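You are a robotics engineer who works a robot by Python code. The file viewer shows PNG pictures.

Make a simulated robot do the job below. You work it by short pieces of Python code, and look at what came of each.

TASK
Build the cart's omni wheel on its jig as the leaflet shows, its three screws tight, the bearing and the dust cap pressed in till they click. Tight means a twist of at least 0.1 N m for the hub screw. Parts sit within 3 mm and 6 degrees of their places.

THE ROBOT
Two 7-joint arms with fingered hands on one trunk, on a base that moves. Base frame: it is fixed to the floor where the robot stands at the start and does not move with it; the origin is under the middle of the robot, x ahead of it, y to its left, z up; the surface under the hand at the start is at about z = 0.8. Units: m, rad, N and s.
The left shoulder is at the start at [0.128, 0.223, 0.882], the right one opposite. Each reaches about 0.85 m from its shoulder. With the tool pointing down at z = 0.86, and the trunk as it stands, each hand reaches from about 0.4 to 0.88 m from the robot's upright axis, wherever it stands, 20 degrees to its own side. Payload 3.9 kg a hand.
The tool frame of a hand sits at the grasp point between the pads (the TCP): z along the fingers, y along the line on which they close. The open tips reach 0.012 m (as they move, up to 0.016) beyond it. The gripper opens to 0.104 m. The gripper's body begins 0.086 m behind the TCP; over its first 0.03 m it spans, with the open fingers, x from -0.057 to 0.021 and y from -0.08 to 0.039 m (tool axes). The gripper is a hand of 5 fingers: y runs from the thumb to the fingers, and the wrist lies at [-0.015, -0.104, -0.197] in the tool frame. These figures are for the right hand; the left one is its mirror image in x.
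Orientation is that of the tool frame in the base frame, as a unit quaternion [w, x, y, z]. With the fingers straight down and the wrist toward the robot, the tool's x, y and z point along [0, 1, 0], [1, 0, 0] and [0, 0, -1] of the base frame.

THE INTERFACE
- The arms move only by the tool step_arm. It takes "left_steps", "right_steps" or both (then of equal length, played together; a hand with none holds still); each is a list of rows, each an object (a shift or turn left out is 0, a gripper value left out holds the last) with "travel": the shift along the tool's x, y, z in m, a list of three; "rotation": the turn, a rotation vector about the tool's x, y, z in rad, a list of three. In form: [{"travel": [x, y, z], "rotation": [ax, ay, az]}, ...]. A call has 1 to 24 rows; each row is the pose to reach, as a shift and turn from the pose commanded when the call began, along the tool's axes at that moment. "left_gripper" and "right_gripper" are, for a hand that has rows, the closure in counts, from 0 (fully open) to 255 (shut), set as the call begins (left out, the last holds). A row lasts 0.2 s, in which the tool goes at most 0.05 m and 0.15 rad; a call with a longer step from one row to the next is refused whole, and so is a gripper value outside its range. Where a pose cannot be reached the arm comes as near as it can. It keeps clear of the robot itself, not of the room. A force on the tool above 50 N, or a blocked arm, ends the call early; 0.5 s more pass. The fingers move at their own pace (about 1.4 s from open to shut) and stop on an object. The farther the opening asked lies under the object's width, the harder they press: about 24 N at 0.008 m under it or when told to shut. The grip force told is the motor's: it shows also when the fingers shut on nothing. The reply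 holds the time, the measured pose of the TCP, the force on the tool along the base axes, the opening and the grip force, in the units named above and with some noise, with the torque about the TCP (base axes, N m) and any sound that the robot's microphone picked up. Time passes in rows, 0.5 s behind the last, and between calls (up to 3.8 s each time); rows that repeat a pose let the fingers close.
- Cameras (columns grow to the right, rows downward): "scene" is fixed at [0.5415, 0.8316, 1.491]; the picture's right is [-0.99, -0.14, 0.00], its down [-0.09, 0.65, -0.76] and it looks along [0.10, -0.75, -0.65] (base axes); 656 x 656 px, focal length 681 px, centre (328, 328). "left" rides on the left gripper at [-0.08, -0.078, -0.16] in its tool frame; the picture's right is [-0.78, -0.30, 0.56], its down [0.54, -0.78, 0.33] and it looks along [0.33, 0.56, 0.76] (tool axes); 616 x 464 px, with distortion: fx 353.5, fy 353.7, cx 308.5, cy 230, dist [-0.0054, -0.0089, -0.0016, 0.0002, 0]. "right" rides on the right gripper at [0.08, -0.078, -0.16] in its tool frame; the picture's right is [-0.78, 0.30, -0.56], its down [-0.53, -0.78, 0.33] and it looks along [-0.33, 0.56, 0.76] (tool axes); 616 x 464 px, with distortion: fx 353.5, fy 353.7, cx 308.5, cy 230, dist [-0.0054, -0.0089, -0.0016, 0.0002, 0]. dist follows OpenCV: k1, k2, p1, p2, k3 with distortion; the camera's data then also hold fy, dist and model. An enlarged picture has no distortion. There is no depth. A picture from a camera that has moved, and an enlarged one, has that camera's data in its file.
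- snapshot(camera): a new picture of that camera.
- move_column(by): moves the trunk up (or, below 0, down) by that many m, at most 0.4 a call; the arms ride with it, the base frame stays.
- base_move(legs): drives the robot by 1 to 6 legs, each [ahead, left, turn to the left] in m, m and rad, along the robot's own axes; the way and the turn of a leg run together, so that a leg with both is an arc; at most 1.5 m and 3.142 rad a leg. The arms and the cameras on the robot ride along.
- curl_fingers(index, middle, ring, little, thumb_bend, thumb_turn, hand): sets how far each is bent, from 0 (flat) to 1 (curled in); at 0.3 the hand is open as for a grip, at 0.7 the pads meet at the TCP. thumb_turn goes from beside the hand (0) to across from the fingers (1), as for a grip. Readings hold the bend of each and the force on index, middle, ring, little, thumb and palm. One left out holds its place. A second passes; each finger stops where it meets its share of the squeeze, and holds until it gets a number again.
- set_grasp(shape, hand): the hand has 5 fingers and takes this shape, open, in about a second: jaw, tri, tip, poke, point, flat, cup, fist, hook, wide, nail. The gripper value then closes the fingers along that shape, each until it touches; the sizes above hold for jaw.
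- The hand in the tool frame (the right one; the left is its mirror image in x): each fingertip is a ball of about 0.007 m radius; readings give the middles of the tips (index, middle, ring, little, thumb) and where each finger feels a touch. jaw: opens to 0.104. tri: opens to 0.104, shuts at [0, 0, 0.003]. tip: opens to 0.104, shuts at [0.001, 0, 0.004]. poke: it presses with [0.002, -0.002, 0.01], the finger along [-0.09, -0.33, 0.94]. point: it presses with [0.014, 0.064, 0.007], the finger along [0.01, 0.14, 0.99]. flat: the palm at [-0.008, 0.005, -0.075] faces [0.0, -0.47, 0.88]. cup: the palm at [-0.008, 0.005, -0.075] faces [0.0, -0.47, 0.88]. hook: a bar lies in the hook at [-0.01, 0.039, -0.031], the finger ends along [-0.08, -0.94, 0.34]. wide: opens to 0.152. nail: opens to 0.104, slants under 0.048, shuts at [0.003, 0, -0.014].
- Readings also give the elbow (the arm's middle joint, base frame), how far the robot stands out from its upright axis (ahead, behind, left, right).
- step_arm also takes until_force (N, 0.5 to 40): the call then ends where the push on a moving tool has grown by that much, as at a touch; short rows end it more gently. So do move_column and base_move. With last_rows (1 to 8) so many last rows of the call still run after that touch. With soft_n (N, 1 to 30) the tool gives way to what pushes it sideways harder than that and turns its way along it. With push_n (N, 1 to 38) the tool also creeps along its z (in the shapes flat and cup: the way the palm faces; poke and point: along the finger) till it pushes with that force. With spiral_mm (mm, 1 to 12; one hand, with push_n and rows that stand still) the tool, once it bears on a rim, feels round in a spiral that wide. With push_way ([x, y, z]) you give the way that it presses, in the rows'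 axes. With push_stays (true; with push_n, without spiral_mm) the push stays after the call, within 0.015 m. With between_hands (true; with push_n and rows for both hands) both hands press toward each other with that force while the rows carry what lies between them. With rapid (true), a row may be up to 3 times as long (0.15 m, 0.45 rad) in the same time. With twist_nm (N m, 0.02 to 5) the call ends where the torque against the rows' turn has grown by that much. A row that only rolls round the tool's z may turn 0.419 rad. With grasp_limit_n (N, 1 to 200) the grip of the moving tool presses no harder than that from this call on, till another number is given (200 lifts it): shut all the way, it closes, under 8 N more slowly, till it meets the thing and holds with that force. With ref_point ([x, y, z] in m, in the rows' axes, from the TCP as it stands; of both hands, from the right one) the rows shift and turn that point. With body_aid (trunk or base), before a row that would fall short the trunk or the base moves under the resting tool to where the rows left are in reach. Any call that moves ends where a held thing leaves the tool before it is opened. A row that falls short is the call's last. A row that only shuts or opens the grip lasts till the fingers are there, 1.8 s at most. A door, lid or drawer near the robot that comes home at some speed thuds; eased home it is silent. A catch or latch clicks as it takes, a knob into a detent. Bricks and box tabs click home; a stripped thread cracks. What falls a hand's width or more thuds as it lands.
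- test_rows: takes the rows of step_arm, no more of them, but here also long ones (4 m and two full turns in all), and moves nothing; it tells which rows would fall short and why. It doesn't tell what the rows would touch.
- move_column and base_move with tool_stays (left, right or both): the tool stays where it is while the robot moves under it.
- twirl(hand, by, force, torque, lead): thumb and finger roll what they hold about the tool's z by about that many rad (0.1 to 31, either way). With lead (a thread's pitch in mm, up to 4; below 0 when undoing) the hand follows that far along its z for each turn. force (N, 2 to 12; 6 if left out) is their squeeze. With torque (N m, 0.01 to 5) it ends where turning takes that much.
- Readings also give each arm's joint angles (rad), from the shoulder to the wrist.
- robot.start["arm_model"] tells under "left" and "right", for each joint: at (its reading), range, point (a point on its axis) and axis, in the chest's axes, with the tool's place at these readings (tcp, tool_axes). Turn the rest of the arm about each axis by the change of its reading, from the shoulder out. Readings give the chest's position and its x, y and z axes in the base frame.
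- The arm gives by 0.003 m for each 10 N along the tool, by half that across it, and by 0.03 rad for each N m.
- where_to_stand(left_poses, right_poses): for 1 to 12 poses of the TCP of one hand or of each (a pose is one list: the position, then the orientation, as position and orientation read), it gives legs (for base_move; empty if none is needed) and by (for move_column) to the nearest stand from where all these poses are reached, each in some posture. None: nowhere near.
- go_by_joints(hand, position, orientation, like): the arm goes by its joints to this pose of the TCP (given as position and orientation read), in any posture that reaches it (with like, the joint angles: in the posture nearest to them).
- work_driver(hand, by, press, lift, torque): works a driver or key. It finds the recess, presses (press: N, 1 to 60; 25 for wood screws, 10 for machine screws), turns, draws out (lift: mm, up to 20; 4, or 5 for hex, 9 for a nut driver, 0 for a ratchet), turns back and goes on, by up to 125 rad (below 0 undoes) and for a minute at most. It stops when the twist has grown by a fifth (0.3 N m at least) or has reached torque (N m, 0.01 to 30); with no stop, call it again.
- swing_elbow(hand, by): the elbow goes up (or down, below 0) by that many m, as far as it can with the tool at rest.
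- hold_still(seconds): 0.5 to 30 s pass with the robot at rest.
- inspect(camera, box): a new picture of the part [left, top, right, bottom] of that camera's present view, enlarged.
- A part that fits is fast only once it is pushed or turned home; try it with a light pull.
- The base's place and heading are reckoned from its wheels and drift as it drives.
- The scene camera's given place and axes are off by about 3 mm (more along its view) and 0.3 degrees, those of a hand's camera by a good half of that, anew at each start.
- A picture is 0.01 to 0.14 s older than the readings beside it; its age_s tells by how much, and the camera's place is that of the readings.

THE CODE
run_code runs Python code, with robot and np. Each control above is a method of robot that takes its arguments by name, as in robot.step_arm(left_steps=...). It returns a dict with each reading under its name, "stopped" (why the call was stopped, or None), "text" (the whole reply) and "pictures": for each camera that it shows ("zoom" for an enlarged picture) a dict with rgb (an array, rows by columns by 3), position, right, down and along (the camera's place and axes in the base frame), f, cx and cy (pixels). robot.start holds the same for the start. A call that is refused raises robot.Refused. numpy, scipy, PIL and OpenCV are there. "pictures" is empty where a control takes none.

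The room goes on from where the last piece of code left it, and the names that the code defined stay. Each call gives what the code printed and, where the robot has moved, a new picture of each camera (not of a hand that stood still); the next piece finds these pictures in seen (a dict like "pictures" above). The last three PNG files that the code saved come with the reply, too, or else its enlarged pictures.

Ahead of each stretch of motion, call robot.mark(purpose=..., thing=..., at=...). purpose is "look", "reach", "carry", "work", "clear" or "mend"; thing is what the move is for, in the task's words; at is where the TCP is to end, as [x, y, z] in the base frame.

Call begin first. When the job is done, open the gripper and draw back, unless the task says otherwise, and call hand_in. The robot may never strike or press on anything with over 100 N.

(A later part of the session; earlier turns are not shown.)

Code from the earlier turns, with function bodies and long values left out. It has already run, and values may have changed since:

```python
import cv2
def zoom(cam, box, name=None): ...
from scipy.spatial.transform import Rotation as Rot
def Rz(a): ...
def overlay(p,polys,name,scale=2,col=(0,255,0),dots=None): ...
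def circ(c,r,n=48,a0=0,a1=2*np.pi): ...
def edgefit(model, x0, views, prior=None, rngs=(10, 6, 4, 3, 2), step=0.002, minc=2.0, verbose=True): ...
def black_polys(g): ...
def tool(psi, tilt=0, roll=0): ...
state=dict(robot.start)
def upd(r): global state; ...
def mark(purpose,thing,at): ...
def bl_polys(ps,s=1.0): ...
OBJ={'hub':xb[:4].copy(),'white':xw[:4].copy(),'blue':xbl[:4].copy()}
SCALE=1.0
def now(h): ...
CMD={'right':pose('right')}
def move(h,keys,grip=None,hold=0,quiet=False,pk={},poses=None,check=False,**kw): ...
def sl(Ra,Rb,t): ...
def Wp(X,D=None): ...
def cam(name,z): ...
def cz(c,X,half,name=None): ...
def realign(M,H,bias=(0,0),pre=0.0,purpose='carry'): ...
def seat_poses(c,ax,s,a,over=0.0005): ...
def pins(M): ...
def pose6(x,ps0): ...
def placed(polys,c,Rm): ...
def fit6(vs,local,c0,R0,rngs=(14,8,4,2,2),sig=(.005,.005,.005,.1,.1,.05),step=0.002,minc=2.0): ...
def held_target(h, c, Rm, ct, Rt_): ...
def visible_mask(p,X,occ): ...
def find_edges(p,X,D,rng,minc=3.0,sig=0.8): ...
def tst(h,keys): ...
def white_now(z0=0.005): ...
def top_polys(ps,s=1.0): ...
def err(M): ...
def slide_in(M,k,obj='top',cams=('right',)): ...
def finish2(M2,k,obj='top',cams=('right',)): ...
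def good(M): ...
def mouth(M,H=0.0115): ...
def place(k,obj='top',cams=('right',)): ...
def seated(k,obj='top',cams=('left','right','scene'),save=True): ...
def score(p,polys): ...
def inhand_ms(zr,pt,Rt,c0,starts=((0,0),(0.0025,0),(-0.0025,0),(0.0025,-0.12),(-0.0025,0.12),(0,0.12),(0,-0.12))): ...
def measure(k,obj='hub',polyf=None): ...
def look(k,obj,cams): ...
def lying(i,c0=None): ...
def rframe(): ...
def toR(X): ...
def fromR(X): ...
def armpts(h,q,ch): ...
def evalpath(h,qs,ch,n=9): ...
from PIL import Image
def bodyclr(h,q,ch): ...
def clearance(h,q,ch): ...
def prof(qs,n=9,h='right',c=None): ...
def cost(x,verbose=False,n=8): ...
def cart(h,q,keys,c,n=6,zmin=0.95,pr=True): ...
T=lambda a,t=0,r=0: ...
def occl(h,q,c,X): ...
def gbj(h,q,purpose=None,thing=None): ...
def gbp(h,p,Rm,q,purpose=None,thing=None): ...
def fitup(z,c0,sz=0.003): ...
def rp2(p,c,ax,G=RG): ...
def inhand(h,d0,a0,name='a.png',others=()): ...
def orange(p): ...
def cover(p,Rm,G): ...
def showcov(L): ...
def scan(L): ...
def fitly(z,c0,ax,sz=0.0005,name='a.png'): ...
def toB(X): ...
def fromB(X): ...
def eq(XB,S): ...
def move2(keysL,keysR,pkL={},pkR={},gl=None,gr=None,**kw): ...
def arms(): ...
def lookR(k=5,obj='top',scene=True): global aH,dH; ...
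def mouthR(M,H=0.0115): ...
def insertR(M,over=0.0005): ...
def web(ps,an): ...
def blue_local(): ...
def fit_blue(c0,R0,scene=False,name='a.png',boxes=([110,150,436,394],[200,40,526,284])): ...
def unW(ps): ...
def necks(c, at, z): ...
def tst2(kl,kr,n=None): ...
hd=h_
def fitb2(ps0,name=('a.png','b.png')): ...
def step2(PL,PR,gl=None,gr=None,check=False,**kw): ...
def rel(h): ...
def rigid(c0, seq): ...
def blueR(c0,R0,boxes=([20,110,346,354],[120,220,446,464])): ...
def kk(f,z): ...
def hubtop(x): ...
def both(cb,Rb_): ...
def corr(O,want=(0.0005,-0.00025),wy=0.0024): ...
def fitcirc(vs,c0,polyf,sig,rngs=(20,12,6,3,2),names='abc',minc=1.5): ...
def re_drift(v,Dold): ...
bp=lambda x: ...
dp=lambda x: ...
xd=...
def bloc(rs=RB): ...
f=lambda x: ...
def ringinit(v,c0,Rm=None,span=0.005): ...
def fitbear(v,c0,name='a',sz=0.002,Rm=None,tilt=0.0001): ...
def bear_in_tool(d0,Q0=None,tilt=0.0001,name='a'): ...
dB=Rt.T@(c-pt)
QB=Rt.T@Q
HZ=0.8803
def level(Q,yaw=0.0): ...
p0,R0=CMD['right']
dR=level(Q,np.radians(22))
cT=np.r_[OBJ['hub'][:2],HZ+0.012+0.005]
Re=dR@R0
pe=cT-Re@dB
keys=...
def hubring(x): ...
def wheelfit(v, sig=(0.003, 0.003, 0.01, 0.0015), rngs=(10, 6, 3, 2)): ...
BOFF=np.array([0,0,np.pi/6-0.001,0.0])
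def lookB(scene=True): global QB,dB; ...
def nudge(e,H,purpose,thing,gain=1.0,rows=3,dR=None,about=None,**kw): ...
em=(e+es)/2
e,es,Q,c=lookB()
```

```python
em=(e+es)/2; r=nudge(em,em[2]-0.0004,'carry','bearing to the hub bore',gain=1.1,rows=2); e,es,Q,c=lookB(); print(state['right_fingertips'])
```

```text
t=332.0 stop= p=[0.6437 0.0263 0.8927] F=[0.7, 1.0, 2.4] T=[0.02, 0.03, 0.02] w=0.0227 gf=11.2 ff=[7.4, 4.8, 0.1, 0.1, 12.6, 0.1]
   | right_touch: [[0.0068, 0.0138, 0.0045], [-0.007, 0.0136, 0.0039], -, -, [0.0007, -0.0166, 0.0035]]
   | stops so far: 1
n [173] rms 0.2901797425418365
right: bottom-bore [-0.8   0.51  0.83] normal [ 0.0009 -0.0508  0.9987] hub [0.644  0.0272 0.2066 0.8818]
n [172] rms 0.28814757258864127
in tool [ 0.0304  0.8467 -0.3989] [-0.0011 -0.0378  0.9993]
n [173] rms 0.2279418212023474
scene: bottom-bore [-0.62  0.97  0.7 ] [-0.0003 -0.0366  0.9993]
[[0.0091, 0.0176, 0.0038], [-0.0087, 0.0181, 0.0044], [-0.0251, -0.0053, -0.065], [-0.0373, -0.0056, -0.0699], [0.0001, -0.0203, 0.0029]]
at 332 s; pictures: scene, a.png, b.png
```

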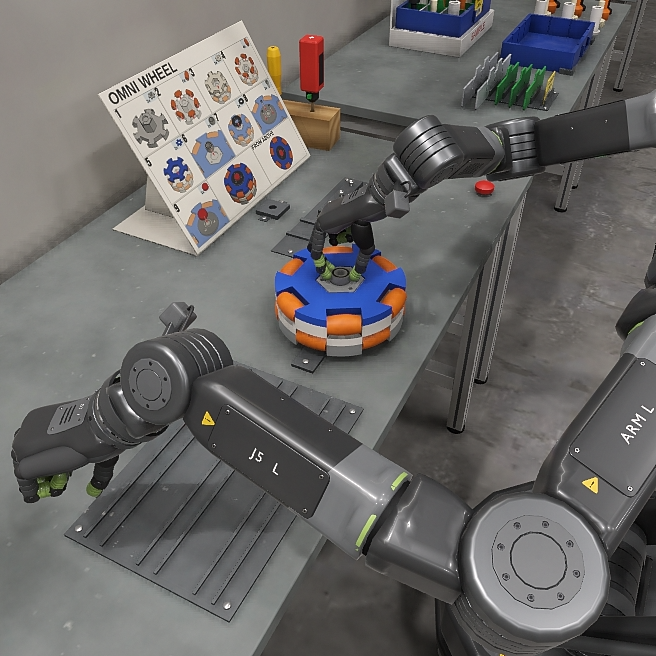

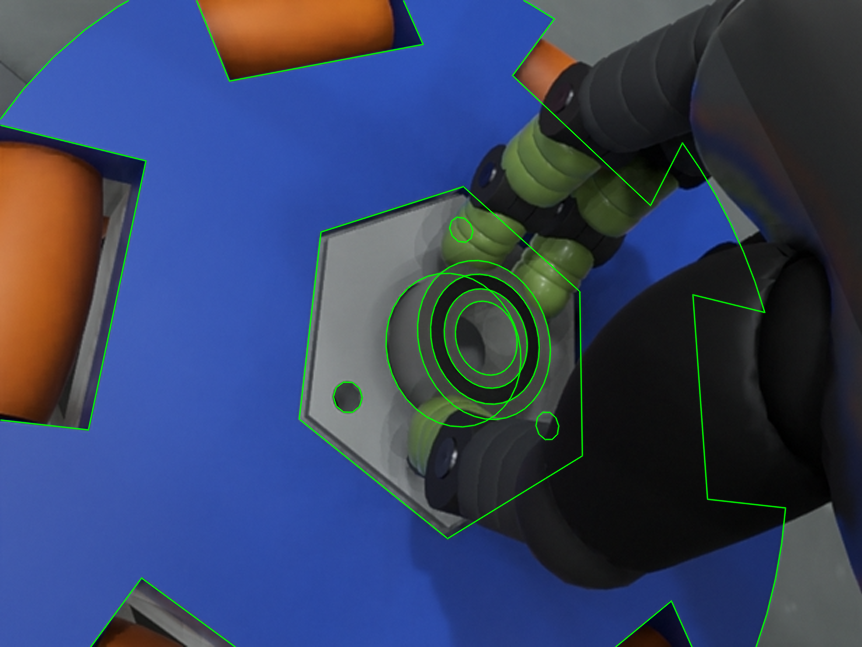

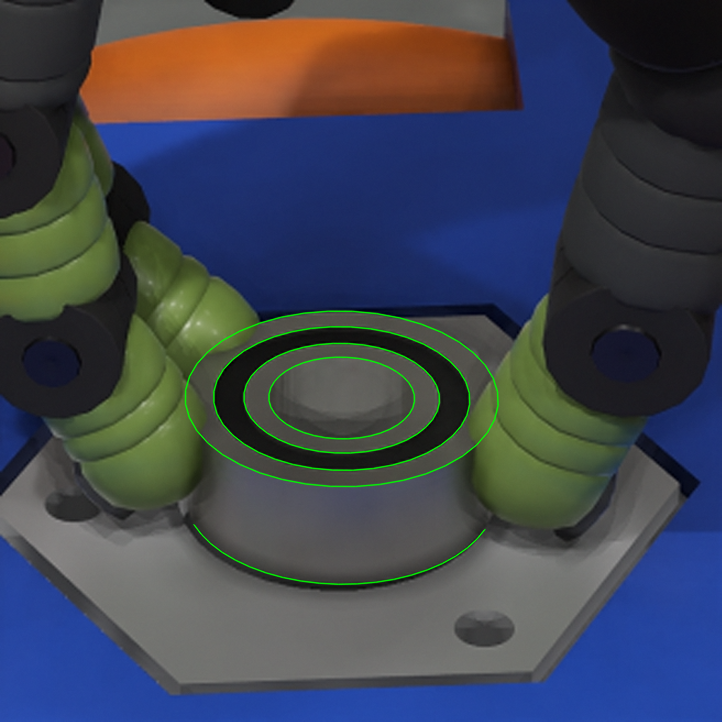

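```python
vs=cz('scene',np.r_[OBJ['hub'][:2],HZ],55); xs,f=wheelfit(vs); print(xs)
vz=cz('scene',np.r_[xs[:2],HZ+0.003],18); Image.fromarray(cv2.resize(np.clip((vz['rgb']/255.)**0.7*255,0,255).astype(np.uint8),None,fx=1.3,fy=1.3)).save('a.png')
overlay(vz,[circ(np.r_[xs[:2],xs[3]],0.0163,60)]+hubring(xs),'b.png',1.3)
vr=cz('right',np.r_[xs[:2],HZ+0.003],52); Image.fromarray(cv2.resize(np.clip((vr['rgb']/255.)**0.7*255,0,255).astype(np.uint8),None,fx=1.4,fy=1.4)).save('c.png')
```

```text
[0.646  0.0289 0.2038 0.8798]
at 332 s; pictures: a.png, b.png, c.png
```

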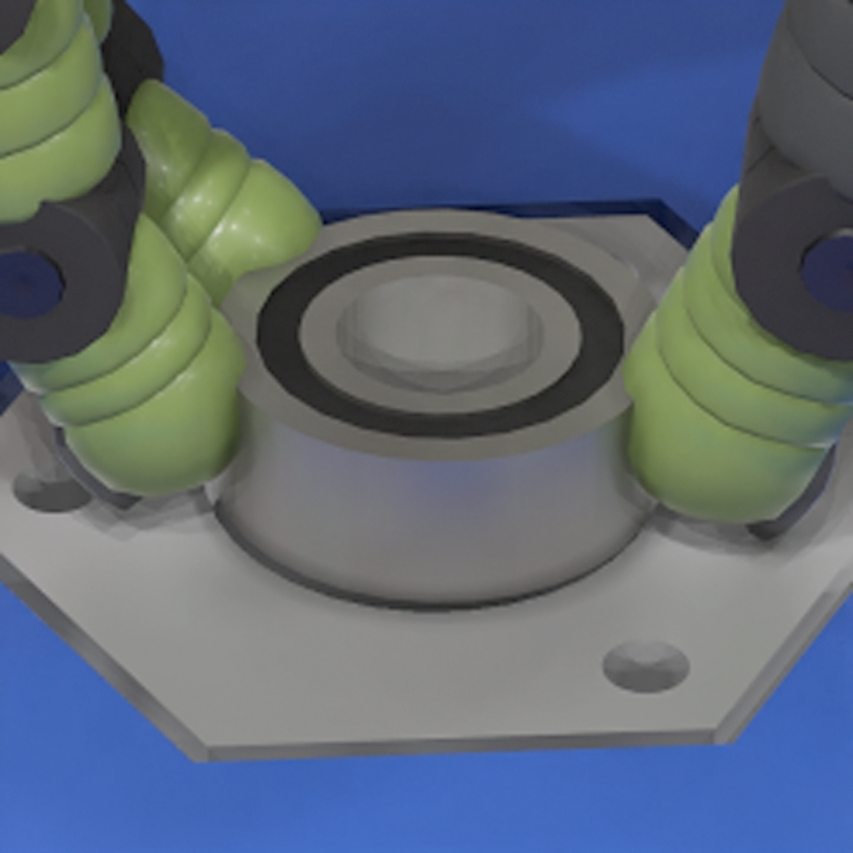

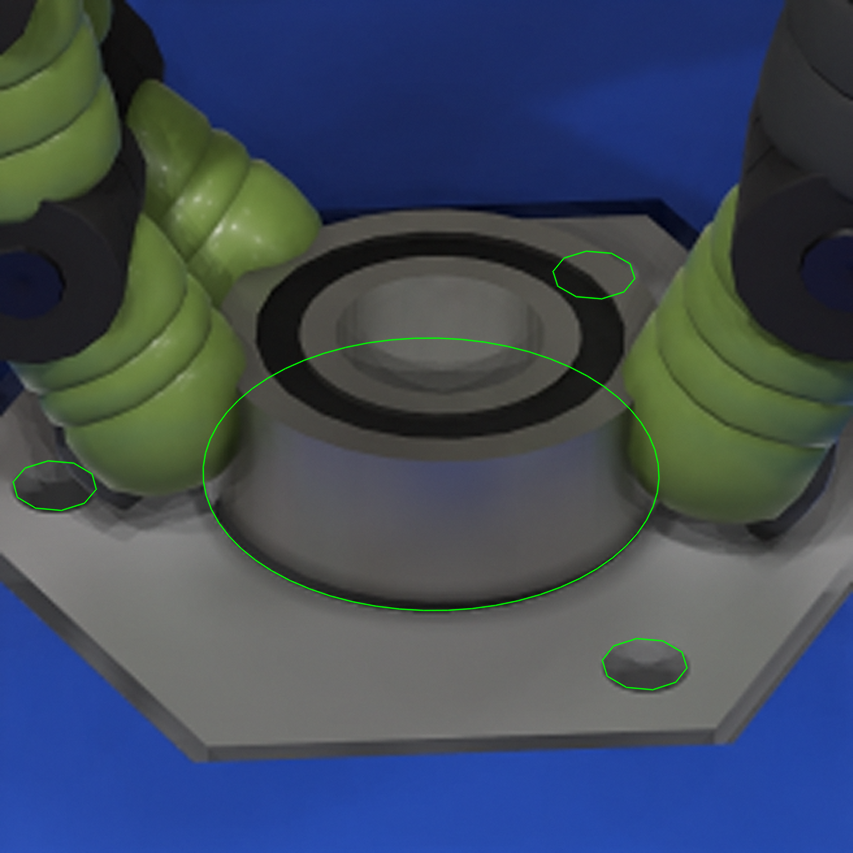

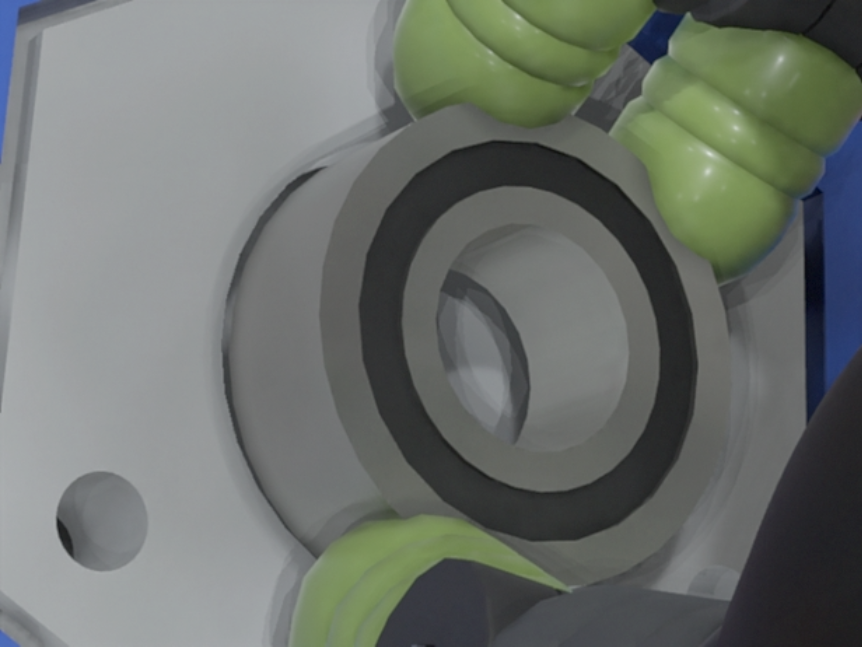

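```python
p0,R0=CMD['right']; t=p0+[0.0003,0.0004,0.0008]; mark('carry','bearing to the hub bore',t)
r=move('right',None,poses=[(t,R0)]*2,grip=165); print(state['right_fingertips'])
def lookfree(z0=0.0):
    v=cam('right',zoom('right',[120,170,440,411])); x,f=wheelfit(v)
    c,Q=fitbear(v,np.r_[x[:2],x[3]+0.012+z0],None,tilt=0.05,sz=0.003); e=c-Q[:,2]*0.012-np.r_[x[:2],x[3]]; print('right: bottom-bore',(e*1000).round(2),'normal',Q[:,2])
    vs=cz('scene',np.r_[x[:2],x[3]],55); xs,f=wheelfit(vs); vz=cz('scene',c,22); cs,Qs=fitbear(vz,np.r_[xs[:2],xs[3]]+e+Q[:,2]*0.012,'b',Rm=Q,tilt=0.03,sz=0.0007)
    es=cs-Qs[:,2]*0.012-np.r_[xs[:2],xs[3]]; print('scene: bottom-bore',(es*1000).round(2),Qs[:,2]); cz('right',c,55,'a.png'); return e,es,Q,c
e,es,Q,c=lookfree(-0.002)
```

```text
t=333.7 stop= p=[0.6442 0.0274 0.8928] F=[1.5, -0.8, 3.4] T=[0.01, 0.09, 0.06] w=0.0385 gf=0.2 ff=[0.0, 0.0, 0.0, 0.1, 3.6, 0.1]
   | right_touch: [-, -, -, -, [0.0042, -0.0306, 0.0128]]
   | stops so far: 1
[[0.008, 0.026, 0.0045], [-0.0086, 0.0258, 0.0042], [-0.0246, -0.0063, -0.056], [-0.0362, -0.0085, -0.0632], [-0.0007, -0.0281, 0.0035]]
n [170] rms 0.2543951633180156
right: bottom-bore [-0.02  0.42 -4.19] normal [ 0.0039 -0.0076  1.    ]
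n [155] rms 0.2038189179093683
scene: bottom-bore [ 0.08  0.97 -4.24] [ 0.     -0.0001  1.    ]
at 334 s; pictures: scene, right, b.png, a.png
```

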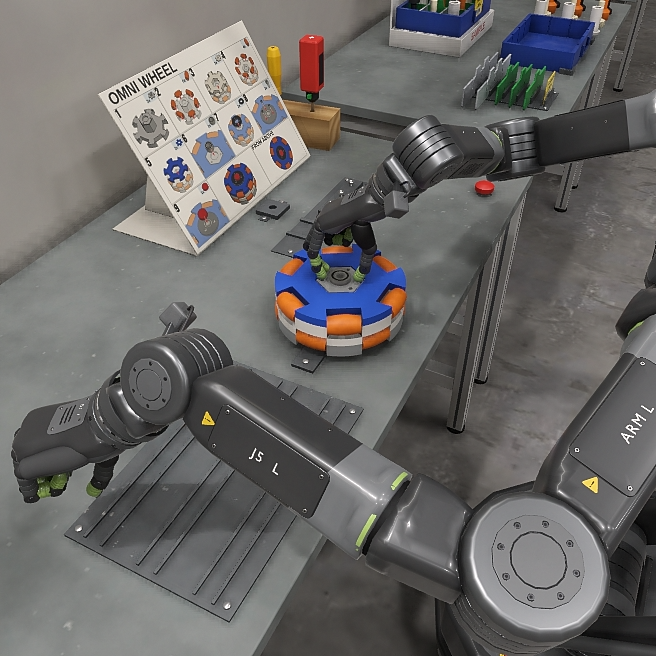

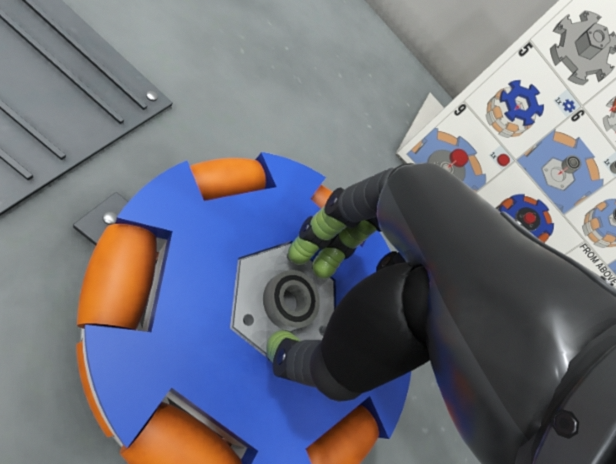

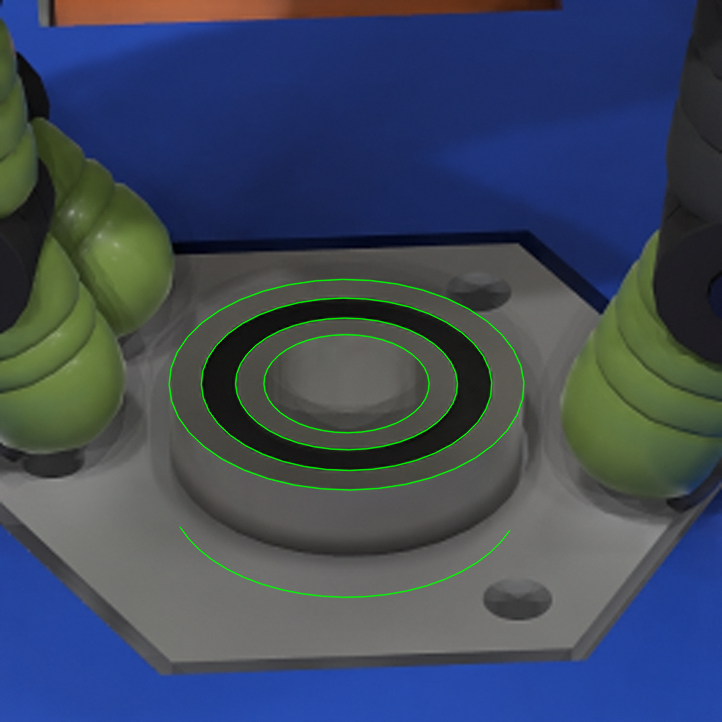

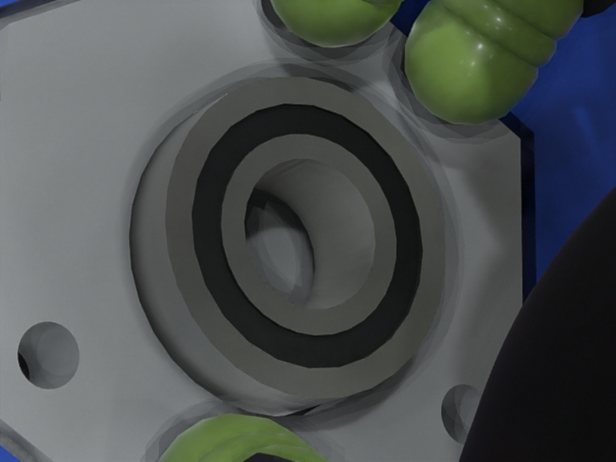

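```python
p0,R0=CMD['right']; pt,Rt=now('right'); R1=tool(np.arctan2(R0[1,1],R0[0,1])); top=c.copy()
t=top+R1@np.array([0,-0.002,-0.012])+(p0-pt)*[0.5,0.5,0]
mark('work','press the bearing in',t)
r=move('right',None,poses=[(p0+[0,0,0.007],R0),(t+[0,0,0.004],R1),(t+[0,0,0.005],R1)])
r=move('right',None,poses=[(t+[0,0,0.005],R1)]*2+[(t+[0,0,0.0035],R1)],grip=248); print(state['right_fingertips']); pt,Rt=now('right'); print(Rt.T@(top-pt)*1000)
cz('right',top,55,'a.png'); cz('scene',top,25,'b.png')
```

```text
t=334.8 stop= p=[0.6432 0.0276 0.9037] F=[0.8, 0.3, -0.3] T=[0.0, 0.0, 0.01] w=0.0366 gf=0.1 ff=[0.0, 0.0, 0.0, 0.0, 0.0, 0.1]
   | stops so far: 1
t=336.9 stop= p=[0.644  0.0285 0.9038] F=[0.5, -0.5, 0.4] T=[0.0, 0.01, -0.02] w=0.0044 gf=0.0 ff=[0.0, 0.1, 0.0, 0.1, 0.1, 0.1]
   | stops so far: 1
[[0.0089, 0.0086, 0.0024], [-0.0092, 0.0083, 0.0045], [-0.0251, -0.0069, -0.0565], [-0.0362, -0.0079, -0.0634], [0.0002, -0.0084, 0.0019]]
[ 0.4005  1.8224 16.2332]
at 337 s; pictures: scene, right, a.png, b.png
```

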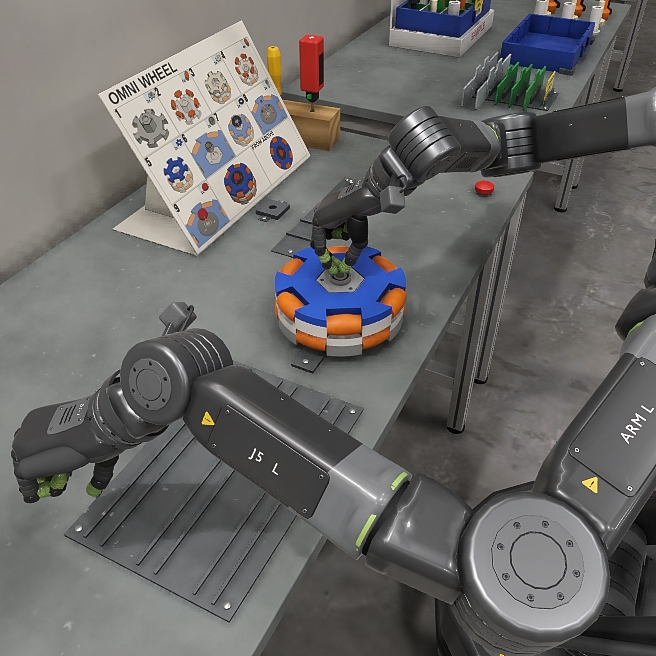

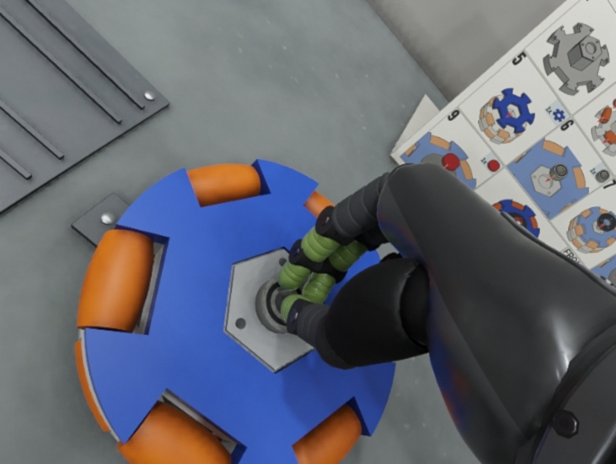

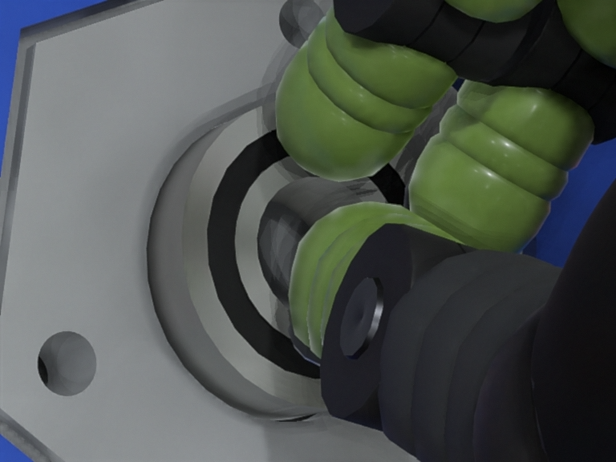

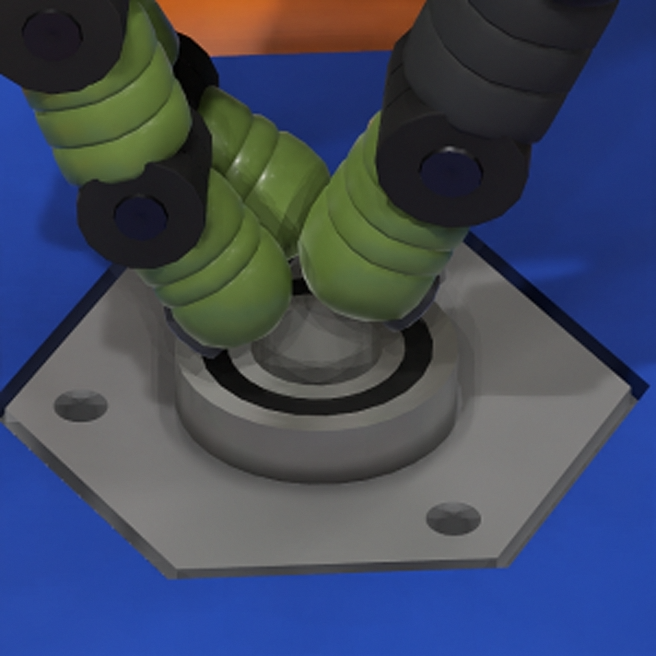

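```python
p0,R0=CMD['right']; mark('work','press the bearing in',p0-[0,0,0.008])
r=move('right',None,poses=[(p0-[0,0,z_],R0) for z_ in np.arange(0.003,0.0221,0.002)],until_force=25); print(r['stopped']); print([l for l in r['text'].split('\n') if 'ound' in l or 'click' in l or 'heard' in l]); print(state['right_fingertips'])
cz('right',top,55,'a.png'); cz('scene',top,25,'b.png')
```

```text
t=339.6 stop=stopped in row 10 (right hand): the force on the tool change p=[0.6448 0.0283 0.8967] F=[1.4, 1.1, 2.0] T=[0.04, -0.02, -0.03] w=0.0037 gf=9.2 ff=[0.0, 0.0, 0.0, 0.0, 0.0, 0.0]
   | heard: snap
   | stops so far: 1
stopped in row 10 (right hand): the force on the tool changed by as much as was asked; the commanded pose now lies on the row's line, as far along as the tool got
['heard: snap']
[[0.0077, 0.0063, 0.003], [-0.0091, 0.005, 0.0017], [-0.0253, -0.0072, -0.0596], [-0.0364, -0.0079, -0.0666], [0.0012, -0.0029, 0.0006]]
at 340 s; pictures: scene, right, a.png, b.png
```

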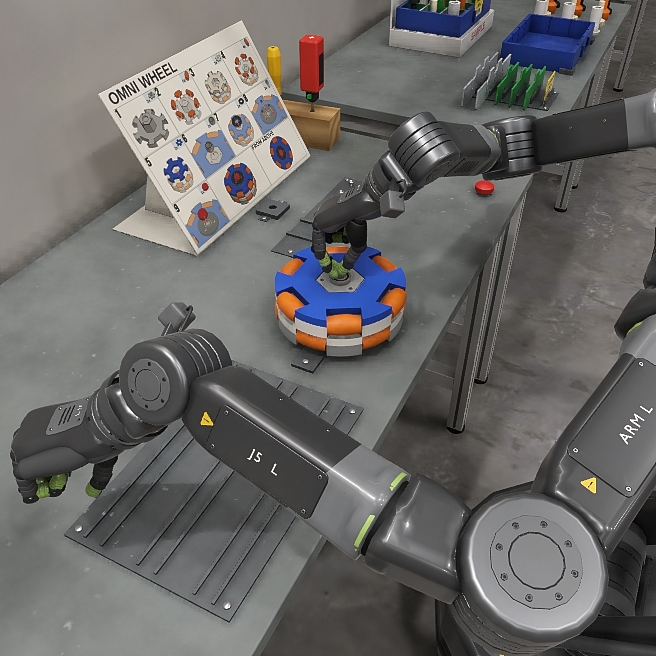

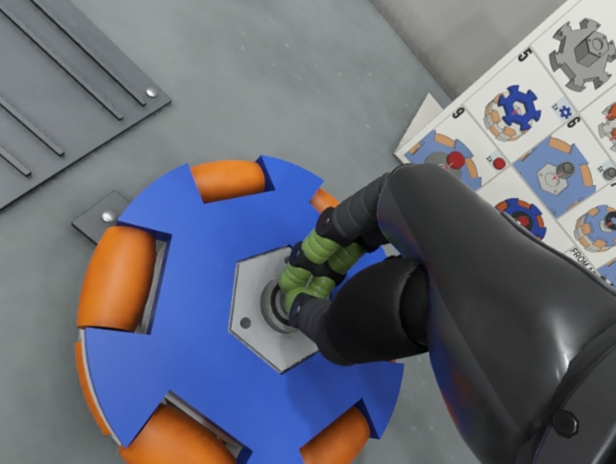

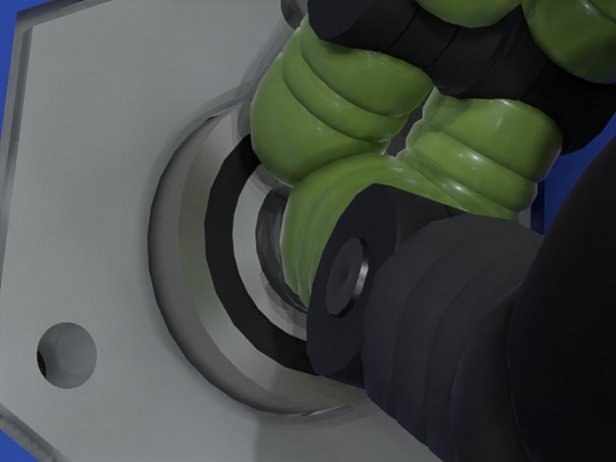

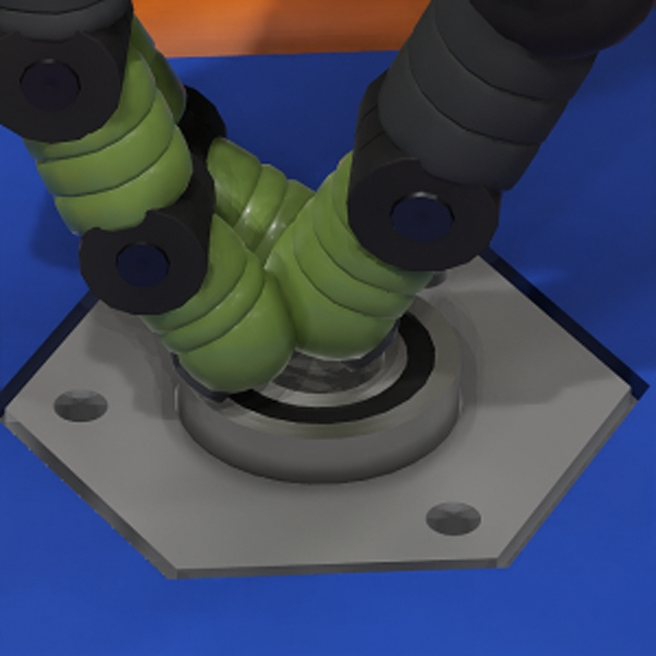

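```python
DC=np.r_[xd[:2],0.806]; DY=xd[2]; ad=DY+np.pi; print(np.degrees(ad-hd)); Rd=tool(ad+np.pi)
g=DC+0.0304*Rz(ad)[:,0]; p0,R0=CMD['right']
keys=[(p0+[0,0,0.02],R0),(np.r_[p0[:2]*0.8+g[:2]*0.2,0.925],sl(R0,Rd,0.2)),(np.r_[p0[:2]*0.12+g[:2]*0.88,0.89],sl(R0,Rd,0.9)),(np.r_[g[:2],0.848],Rd)]
mark('reach','black disc',keys[-1][0])
r=move('right',keys,pk=dict(vmax=0.042,blend=0.015),grip=120,check=True); arms()
r=upd(robot.set_grasp(shape='nail',hand='right')); print(state['right_fingertips'],state['right_grip_width'])
vs=cz('scene',np.r_[OBJ['hub'][:2],HZ],55); xs,f=wheelfit(vs); vz=cz('scene',np.r_[xs[:2],HZ+0.003],25)
fb=lambda x:[P+np.r_[x[:2],xs[3]+x[2]] for P in bloc()]+[circ(np.r_[x[:2],xs[3]],0.0162,24,0.5,2.9)]+hubring(np.r_[x[:2],xs[2],xs[3]])
xx=fitcirc([vz],np.r_[xs[:2],0.006],fb,(.001,.001,.002),rngs=(10,6,3,2),names='b',minc=1.0); print('bearing top over hub',xx[2],xx[:2]-xs[:2])
def discfit(v,x0,name='a',sig=(.003,.003,.03,.002)):
    return fitcirc([v],np.array(x0),lambda x:black_polys([*x,0.044,0.01665,0.02695,0.0036]),sig,rngs=(12,8,4,2),names=name,minc=1.0)
v=cz('right',DC,110); xd2=discfit(v,np.r_[DC[:2],DY,0.807]); print(xd2,xd)
```

```text
143.6134212521531
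t=343.8 stop= p=[ 0.5393 -0.4582  0.8473] F=[0.2, 0.5, 0.5] T=[-0.03, -0.02, -0.01] w=0.054 gf=0.0 ff=[0.0, 0.0, 0.0, 0.0, 0.0, 0.1]
   | stops so far: 1
left q [0.749, 1.258, -0.511, 1.536, 0.836, -1.033, 0.658] elbow B [0.112 0.387 1.048] tcp B [0.548 0.418 0.917]
right q [0.986, 1.066, -0.929, 1.723, 0.677, -1.408, 1.204] elbow B [ 0.178 -0.65   1.027] tcp B [ 0.54  -0.556  0.847]
[[0.0002, 0.0578, 0.0022], [-0.0092, -0.0041, -0.0423], [-0.024, -0.0072, -0.056], [-0.0363, -0.008, -0.0622], [0.0011, -0.0591, 0.0025]] 0.0919
n [196] rms 0.28631289075223576
bearing top over hub 0.006170647181394499 [-0.0001  0.0003]
n [241] rms 0.23989489954056176
[ 0.5561 -0.4813 -0.9574  0.8062] [ 0.5571 -0.4838 -0.9571  0.8065  0.0442  0.0167  0.0271  0.0036]
at 349 s; pictures: scene, right, b.png, a.png
```

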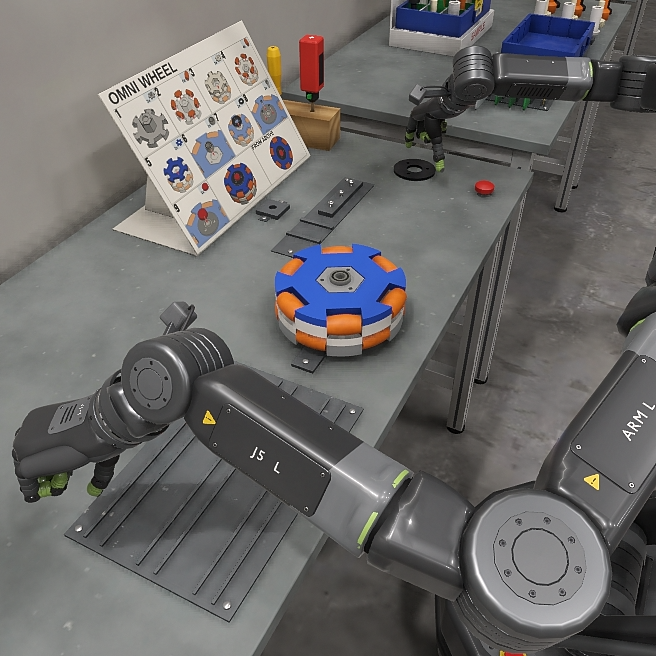

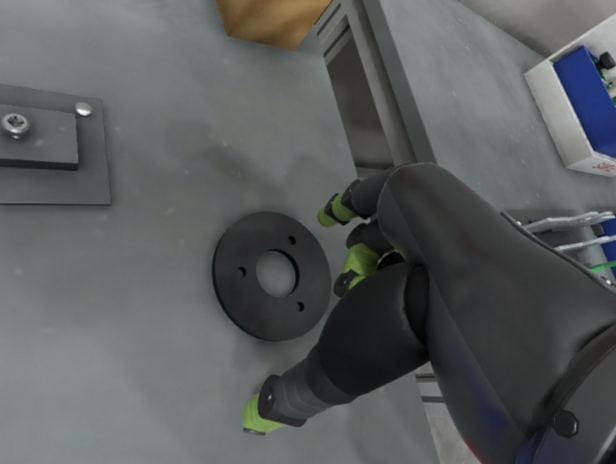

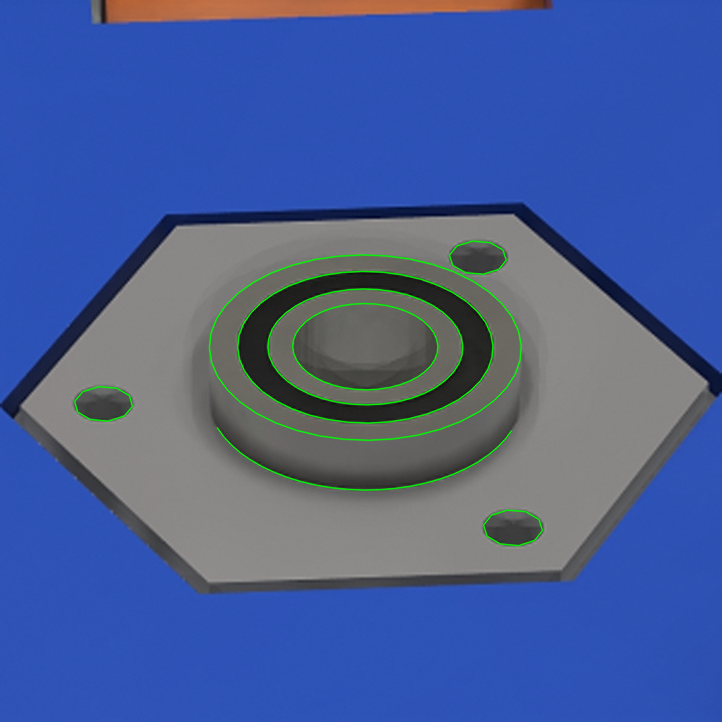

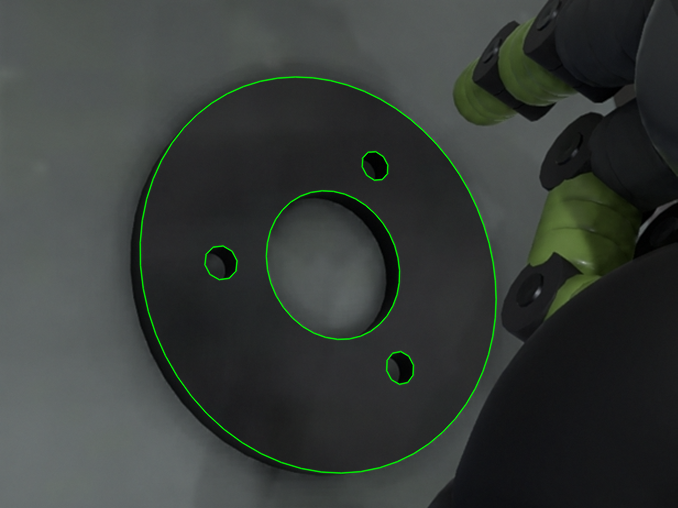

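```python
DC=np.r_[xd2[:2],0.806]; DY=xd2[2]; ad=DY+np.pi; Rd=tool(ad+np.pi); g=DC+0.0304*Rz(ad)[:,0]
p0,R0=CMD['right']; pt,Rt=now('right'); t=np.r_[g[:2],0.822]+(p0-pt)*[0.5,0.5,0]
mark('reach','black disc',t)
r=move('right',None,poses=[(p0+(t-p0)*f,Rd) for f in(0.2,0.45,0.7,0.9,1.0)],grip=160); print(state['right_fingertips'],state['right_bend'])
v=cz('right',DC,100); x=discfit(v,xd2); pt,Rt=now('right'); print('ring mid in tool',Rt.T@(np.r_[x[:2],x[3]]+0.0304*Rz(x[2]+np.pi)[:,0]-pt)*1000)
cz('scene',g+[0,0,0.01],25,'b.png')
```

```text
t=352.8 stop= p=[ 0.5387 -0.4544  0.8218] F=[0.2, -0.3, 0.0] T=[0.01, 0.0, 0.01] w=0.0393 gf=0.0 ff=[0.0, 0.0, 0.1, 0.1, 0.0, 0.0]
   | stops so far: 1
[[0.0026, 0.0242, -0.0144], [-0.0092, -0.0039, -0.0479], [-0.0247, -0.0064, -0.0562], [-0.0363, -0.008, -0.0622], [0.0007, -0.0258, -0.0151]] [0.67, 0.93, 0.96, 0.96, 0.43, 1.0]
n [198] rms 0.3039903884689637
ring mid in tool [-1.0308  1.9011 14.4746]
at 353 s; pictures: scene, right, a.png, b.png
```

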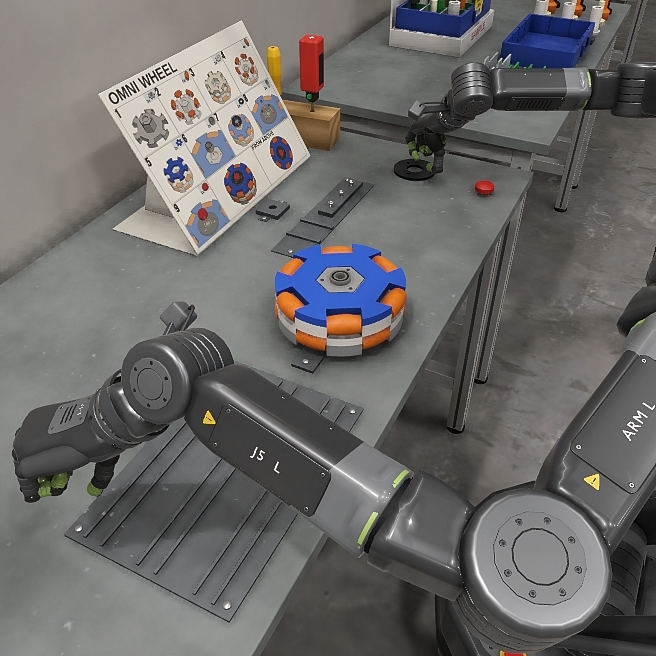

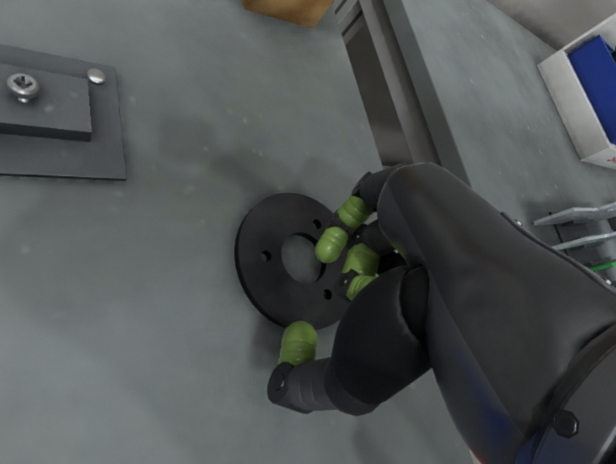

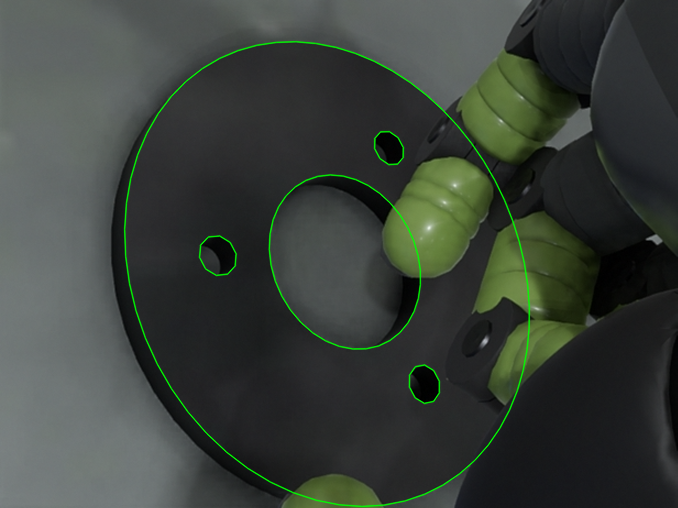

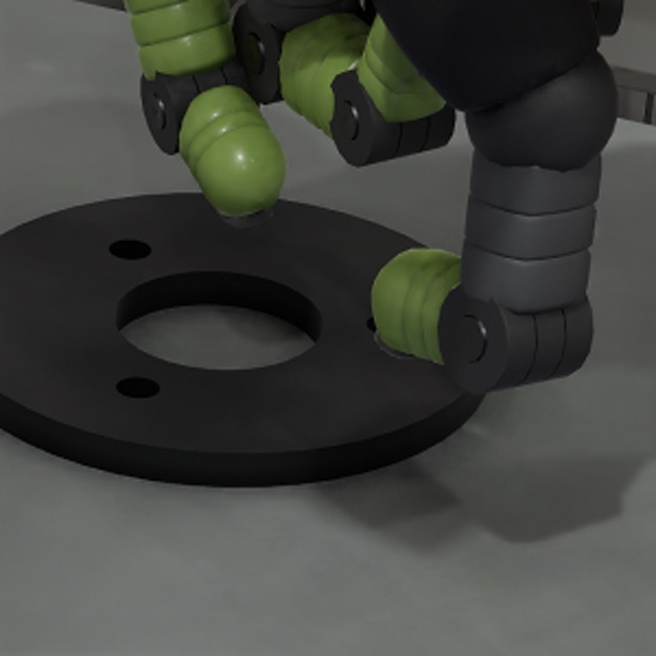

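```python
p0,R0=CMD['right']; t=p0+R0@np.array([-0.0025,0.0025,0])
mark('reach','black disc',t-[0,0,0.027])
r=move('right',None,poses=[(t-[0,0,z_],R0) for z_ in(0.006,0.014,0.020,0.0235)])
t=CMD['right'][0]; r=move('right',None,poses=[(t,R0)]*5,push_n=3); print(state['right_fingertips'])
v=cz('right',DC,80); x=discfit(v,xd2); pt,Rt=now('right'); print('ring mid in tool',Rt.T@(np.r_[x[:2],x[3]]+0.0304*Rz(x[2]+np.pi)[:,0]-pt)*1000)
cz('scene',g,25,'b.png')
```

```text
t=353.9 stop= p=[ 0.5366 -0.4582  0.7978] F=[0.3, -0.3, -0.3] T=[0.02, 0.01, 0.05] w=0.0389 gf=0.1 ff=[0.1, 0.1, 0.0, 0.1, 0.0, 0.1]
   | stops so far: 1
t=355.1 stop= p=[ 0.5388 -0.4598  0.795 ] F=[-0.5, -0.2, 1.5] T=[-0.07, 0.0, 0.01] w=0.0389 gf=0.0 ff=[1.9, 0.0, 0.1, 0.0, 0.0, 0.0]
   | right_mean force: [-0.03, -0.12, 0.29]
   | right_touch: [[0.0006, 0.044, -0.012], -, -, -, -]
   | stops so far: 1
[[0.002, 0.0265, -0.014], [-0.0091, -0.0039, -0.0465], [-0.0253, -0.0072, -0.0549], [-0.0366, -0.0081, -0.0612], [0.0009, -0.0273, -0.0143]]
n [121] rms 0.3845097104188761
ring mid in tool [  1.8897  -2.1913 -13.0631]
at 355 s; pictures: scene, right, a.png, b.png
```

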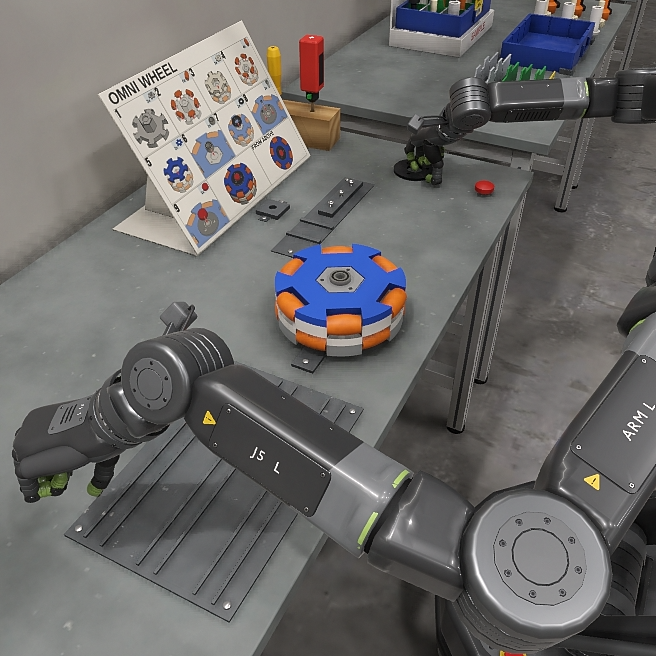

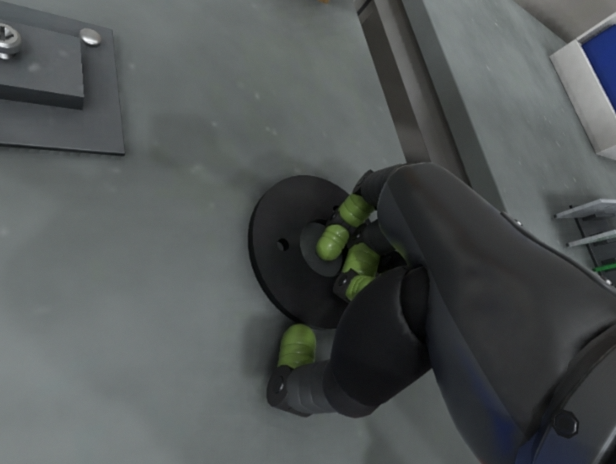

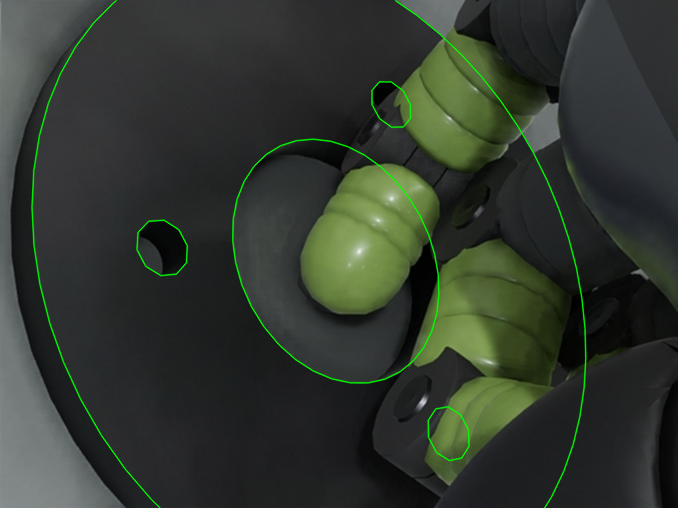

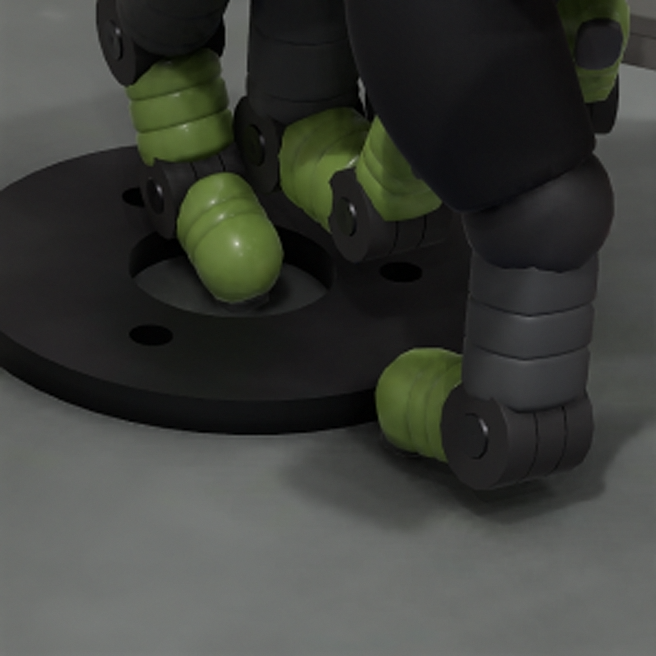

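```python
p0,R0=CMD['right']; t=p0+R0@np.array([0.0003,-0.003,0]); R0=Rd
mark('reach','black disc',t)
r=move('right',None,poses=[(t,R0)]*7,push_n=3); print(state['right_fingertips'])
v=cz('right',DC,80); x=discfit(v,xd2); pt,Rt=now('right'); print('ring mid in tool',Rt.T@(np.r_[x[:2],x[3]]+0.0304*Rz(x[2]+np.pi)[:,0]-pt)*1000)
cz('scene',g,25,'b.png')
```

```text
t=356.7 stop= p=[ 0.5364 -0.4566  0.7931] F=[0.4, -0.8, 2.7] T=[-0.06, -0.03, -0.03] w=0.0398 gf=0.0 ff=[2.2, 0.0, 0.1, 0.0, 0.0, 0.0]
   | right_mean force: [0.5, -1.08, 3.06]
   | right_touch: [[0.0049, 0.0231, -0.0059], -, -, -, -]
   | stops so far: 1
[[0.0007, 0.0261, -0.0142], [-0.0091, -0.0039, -0.0465], [-0.0253, -0.0072, -0.0549], [-0.0366, -0.0081, -0.0612], [0.0009, -0.0273, -0.0143]]
n [125] rms 0.36710431658404163
ring mid in tool [  1.2487   0.6836 -12.7992]
at 357 s; pictures: scene, a.png, b.png
```

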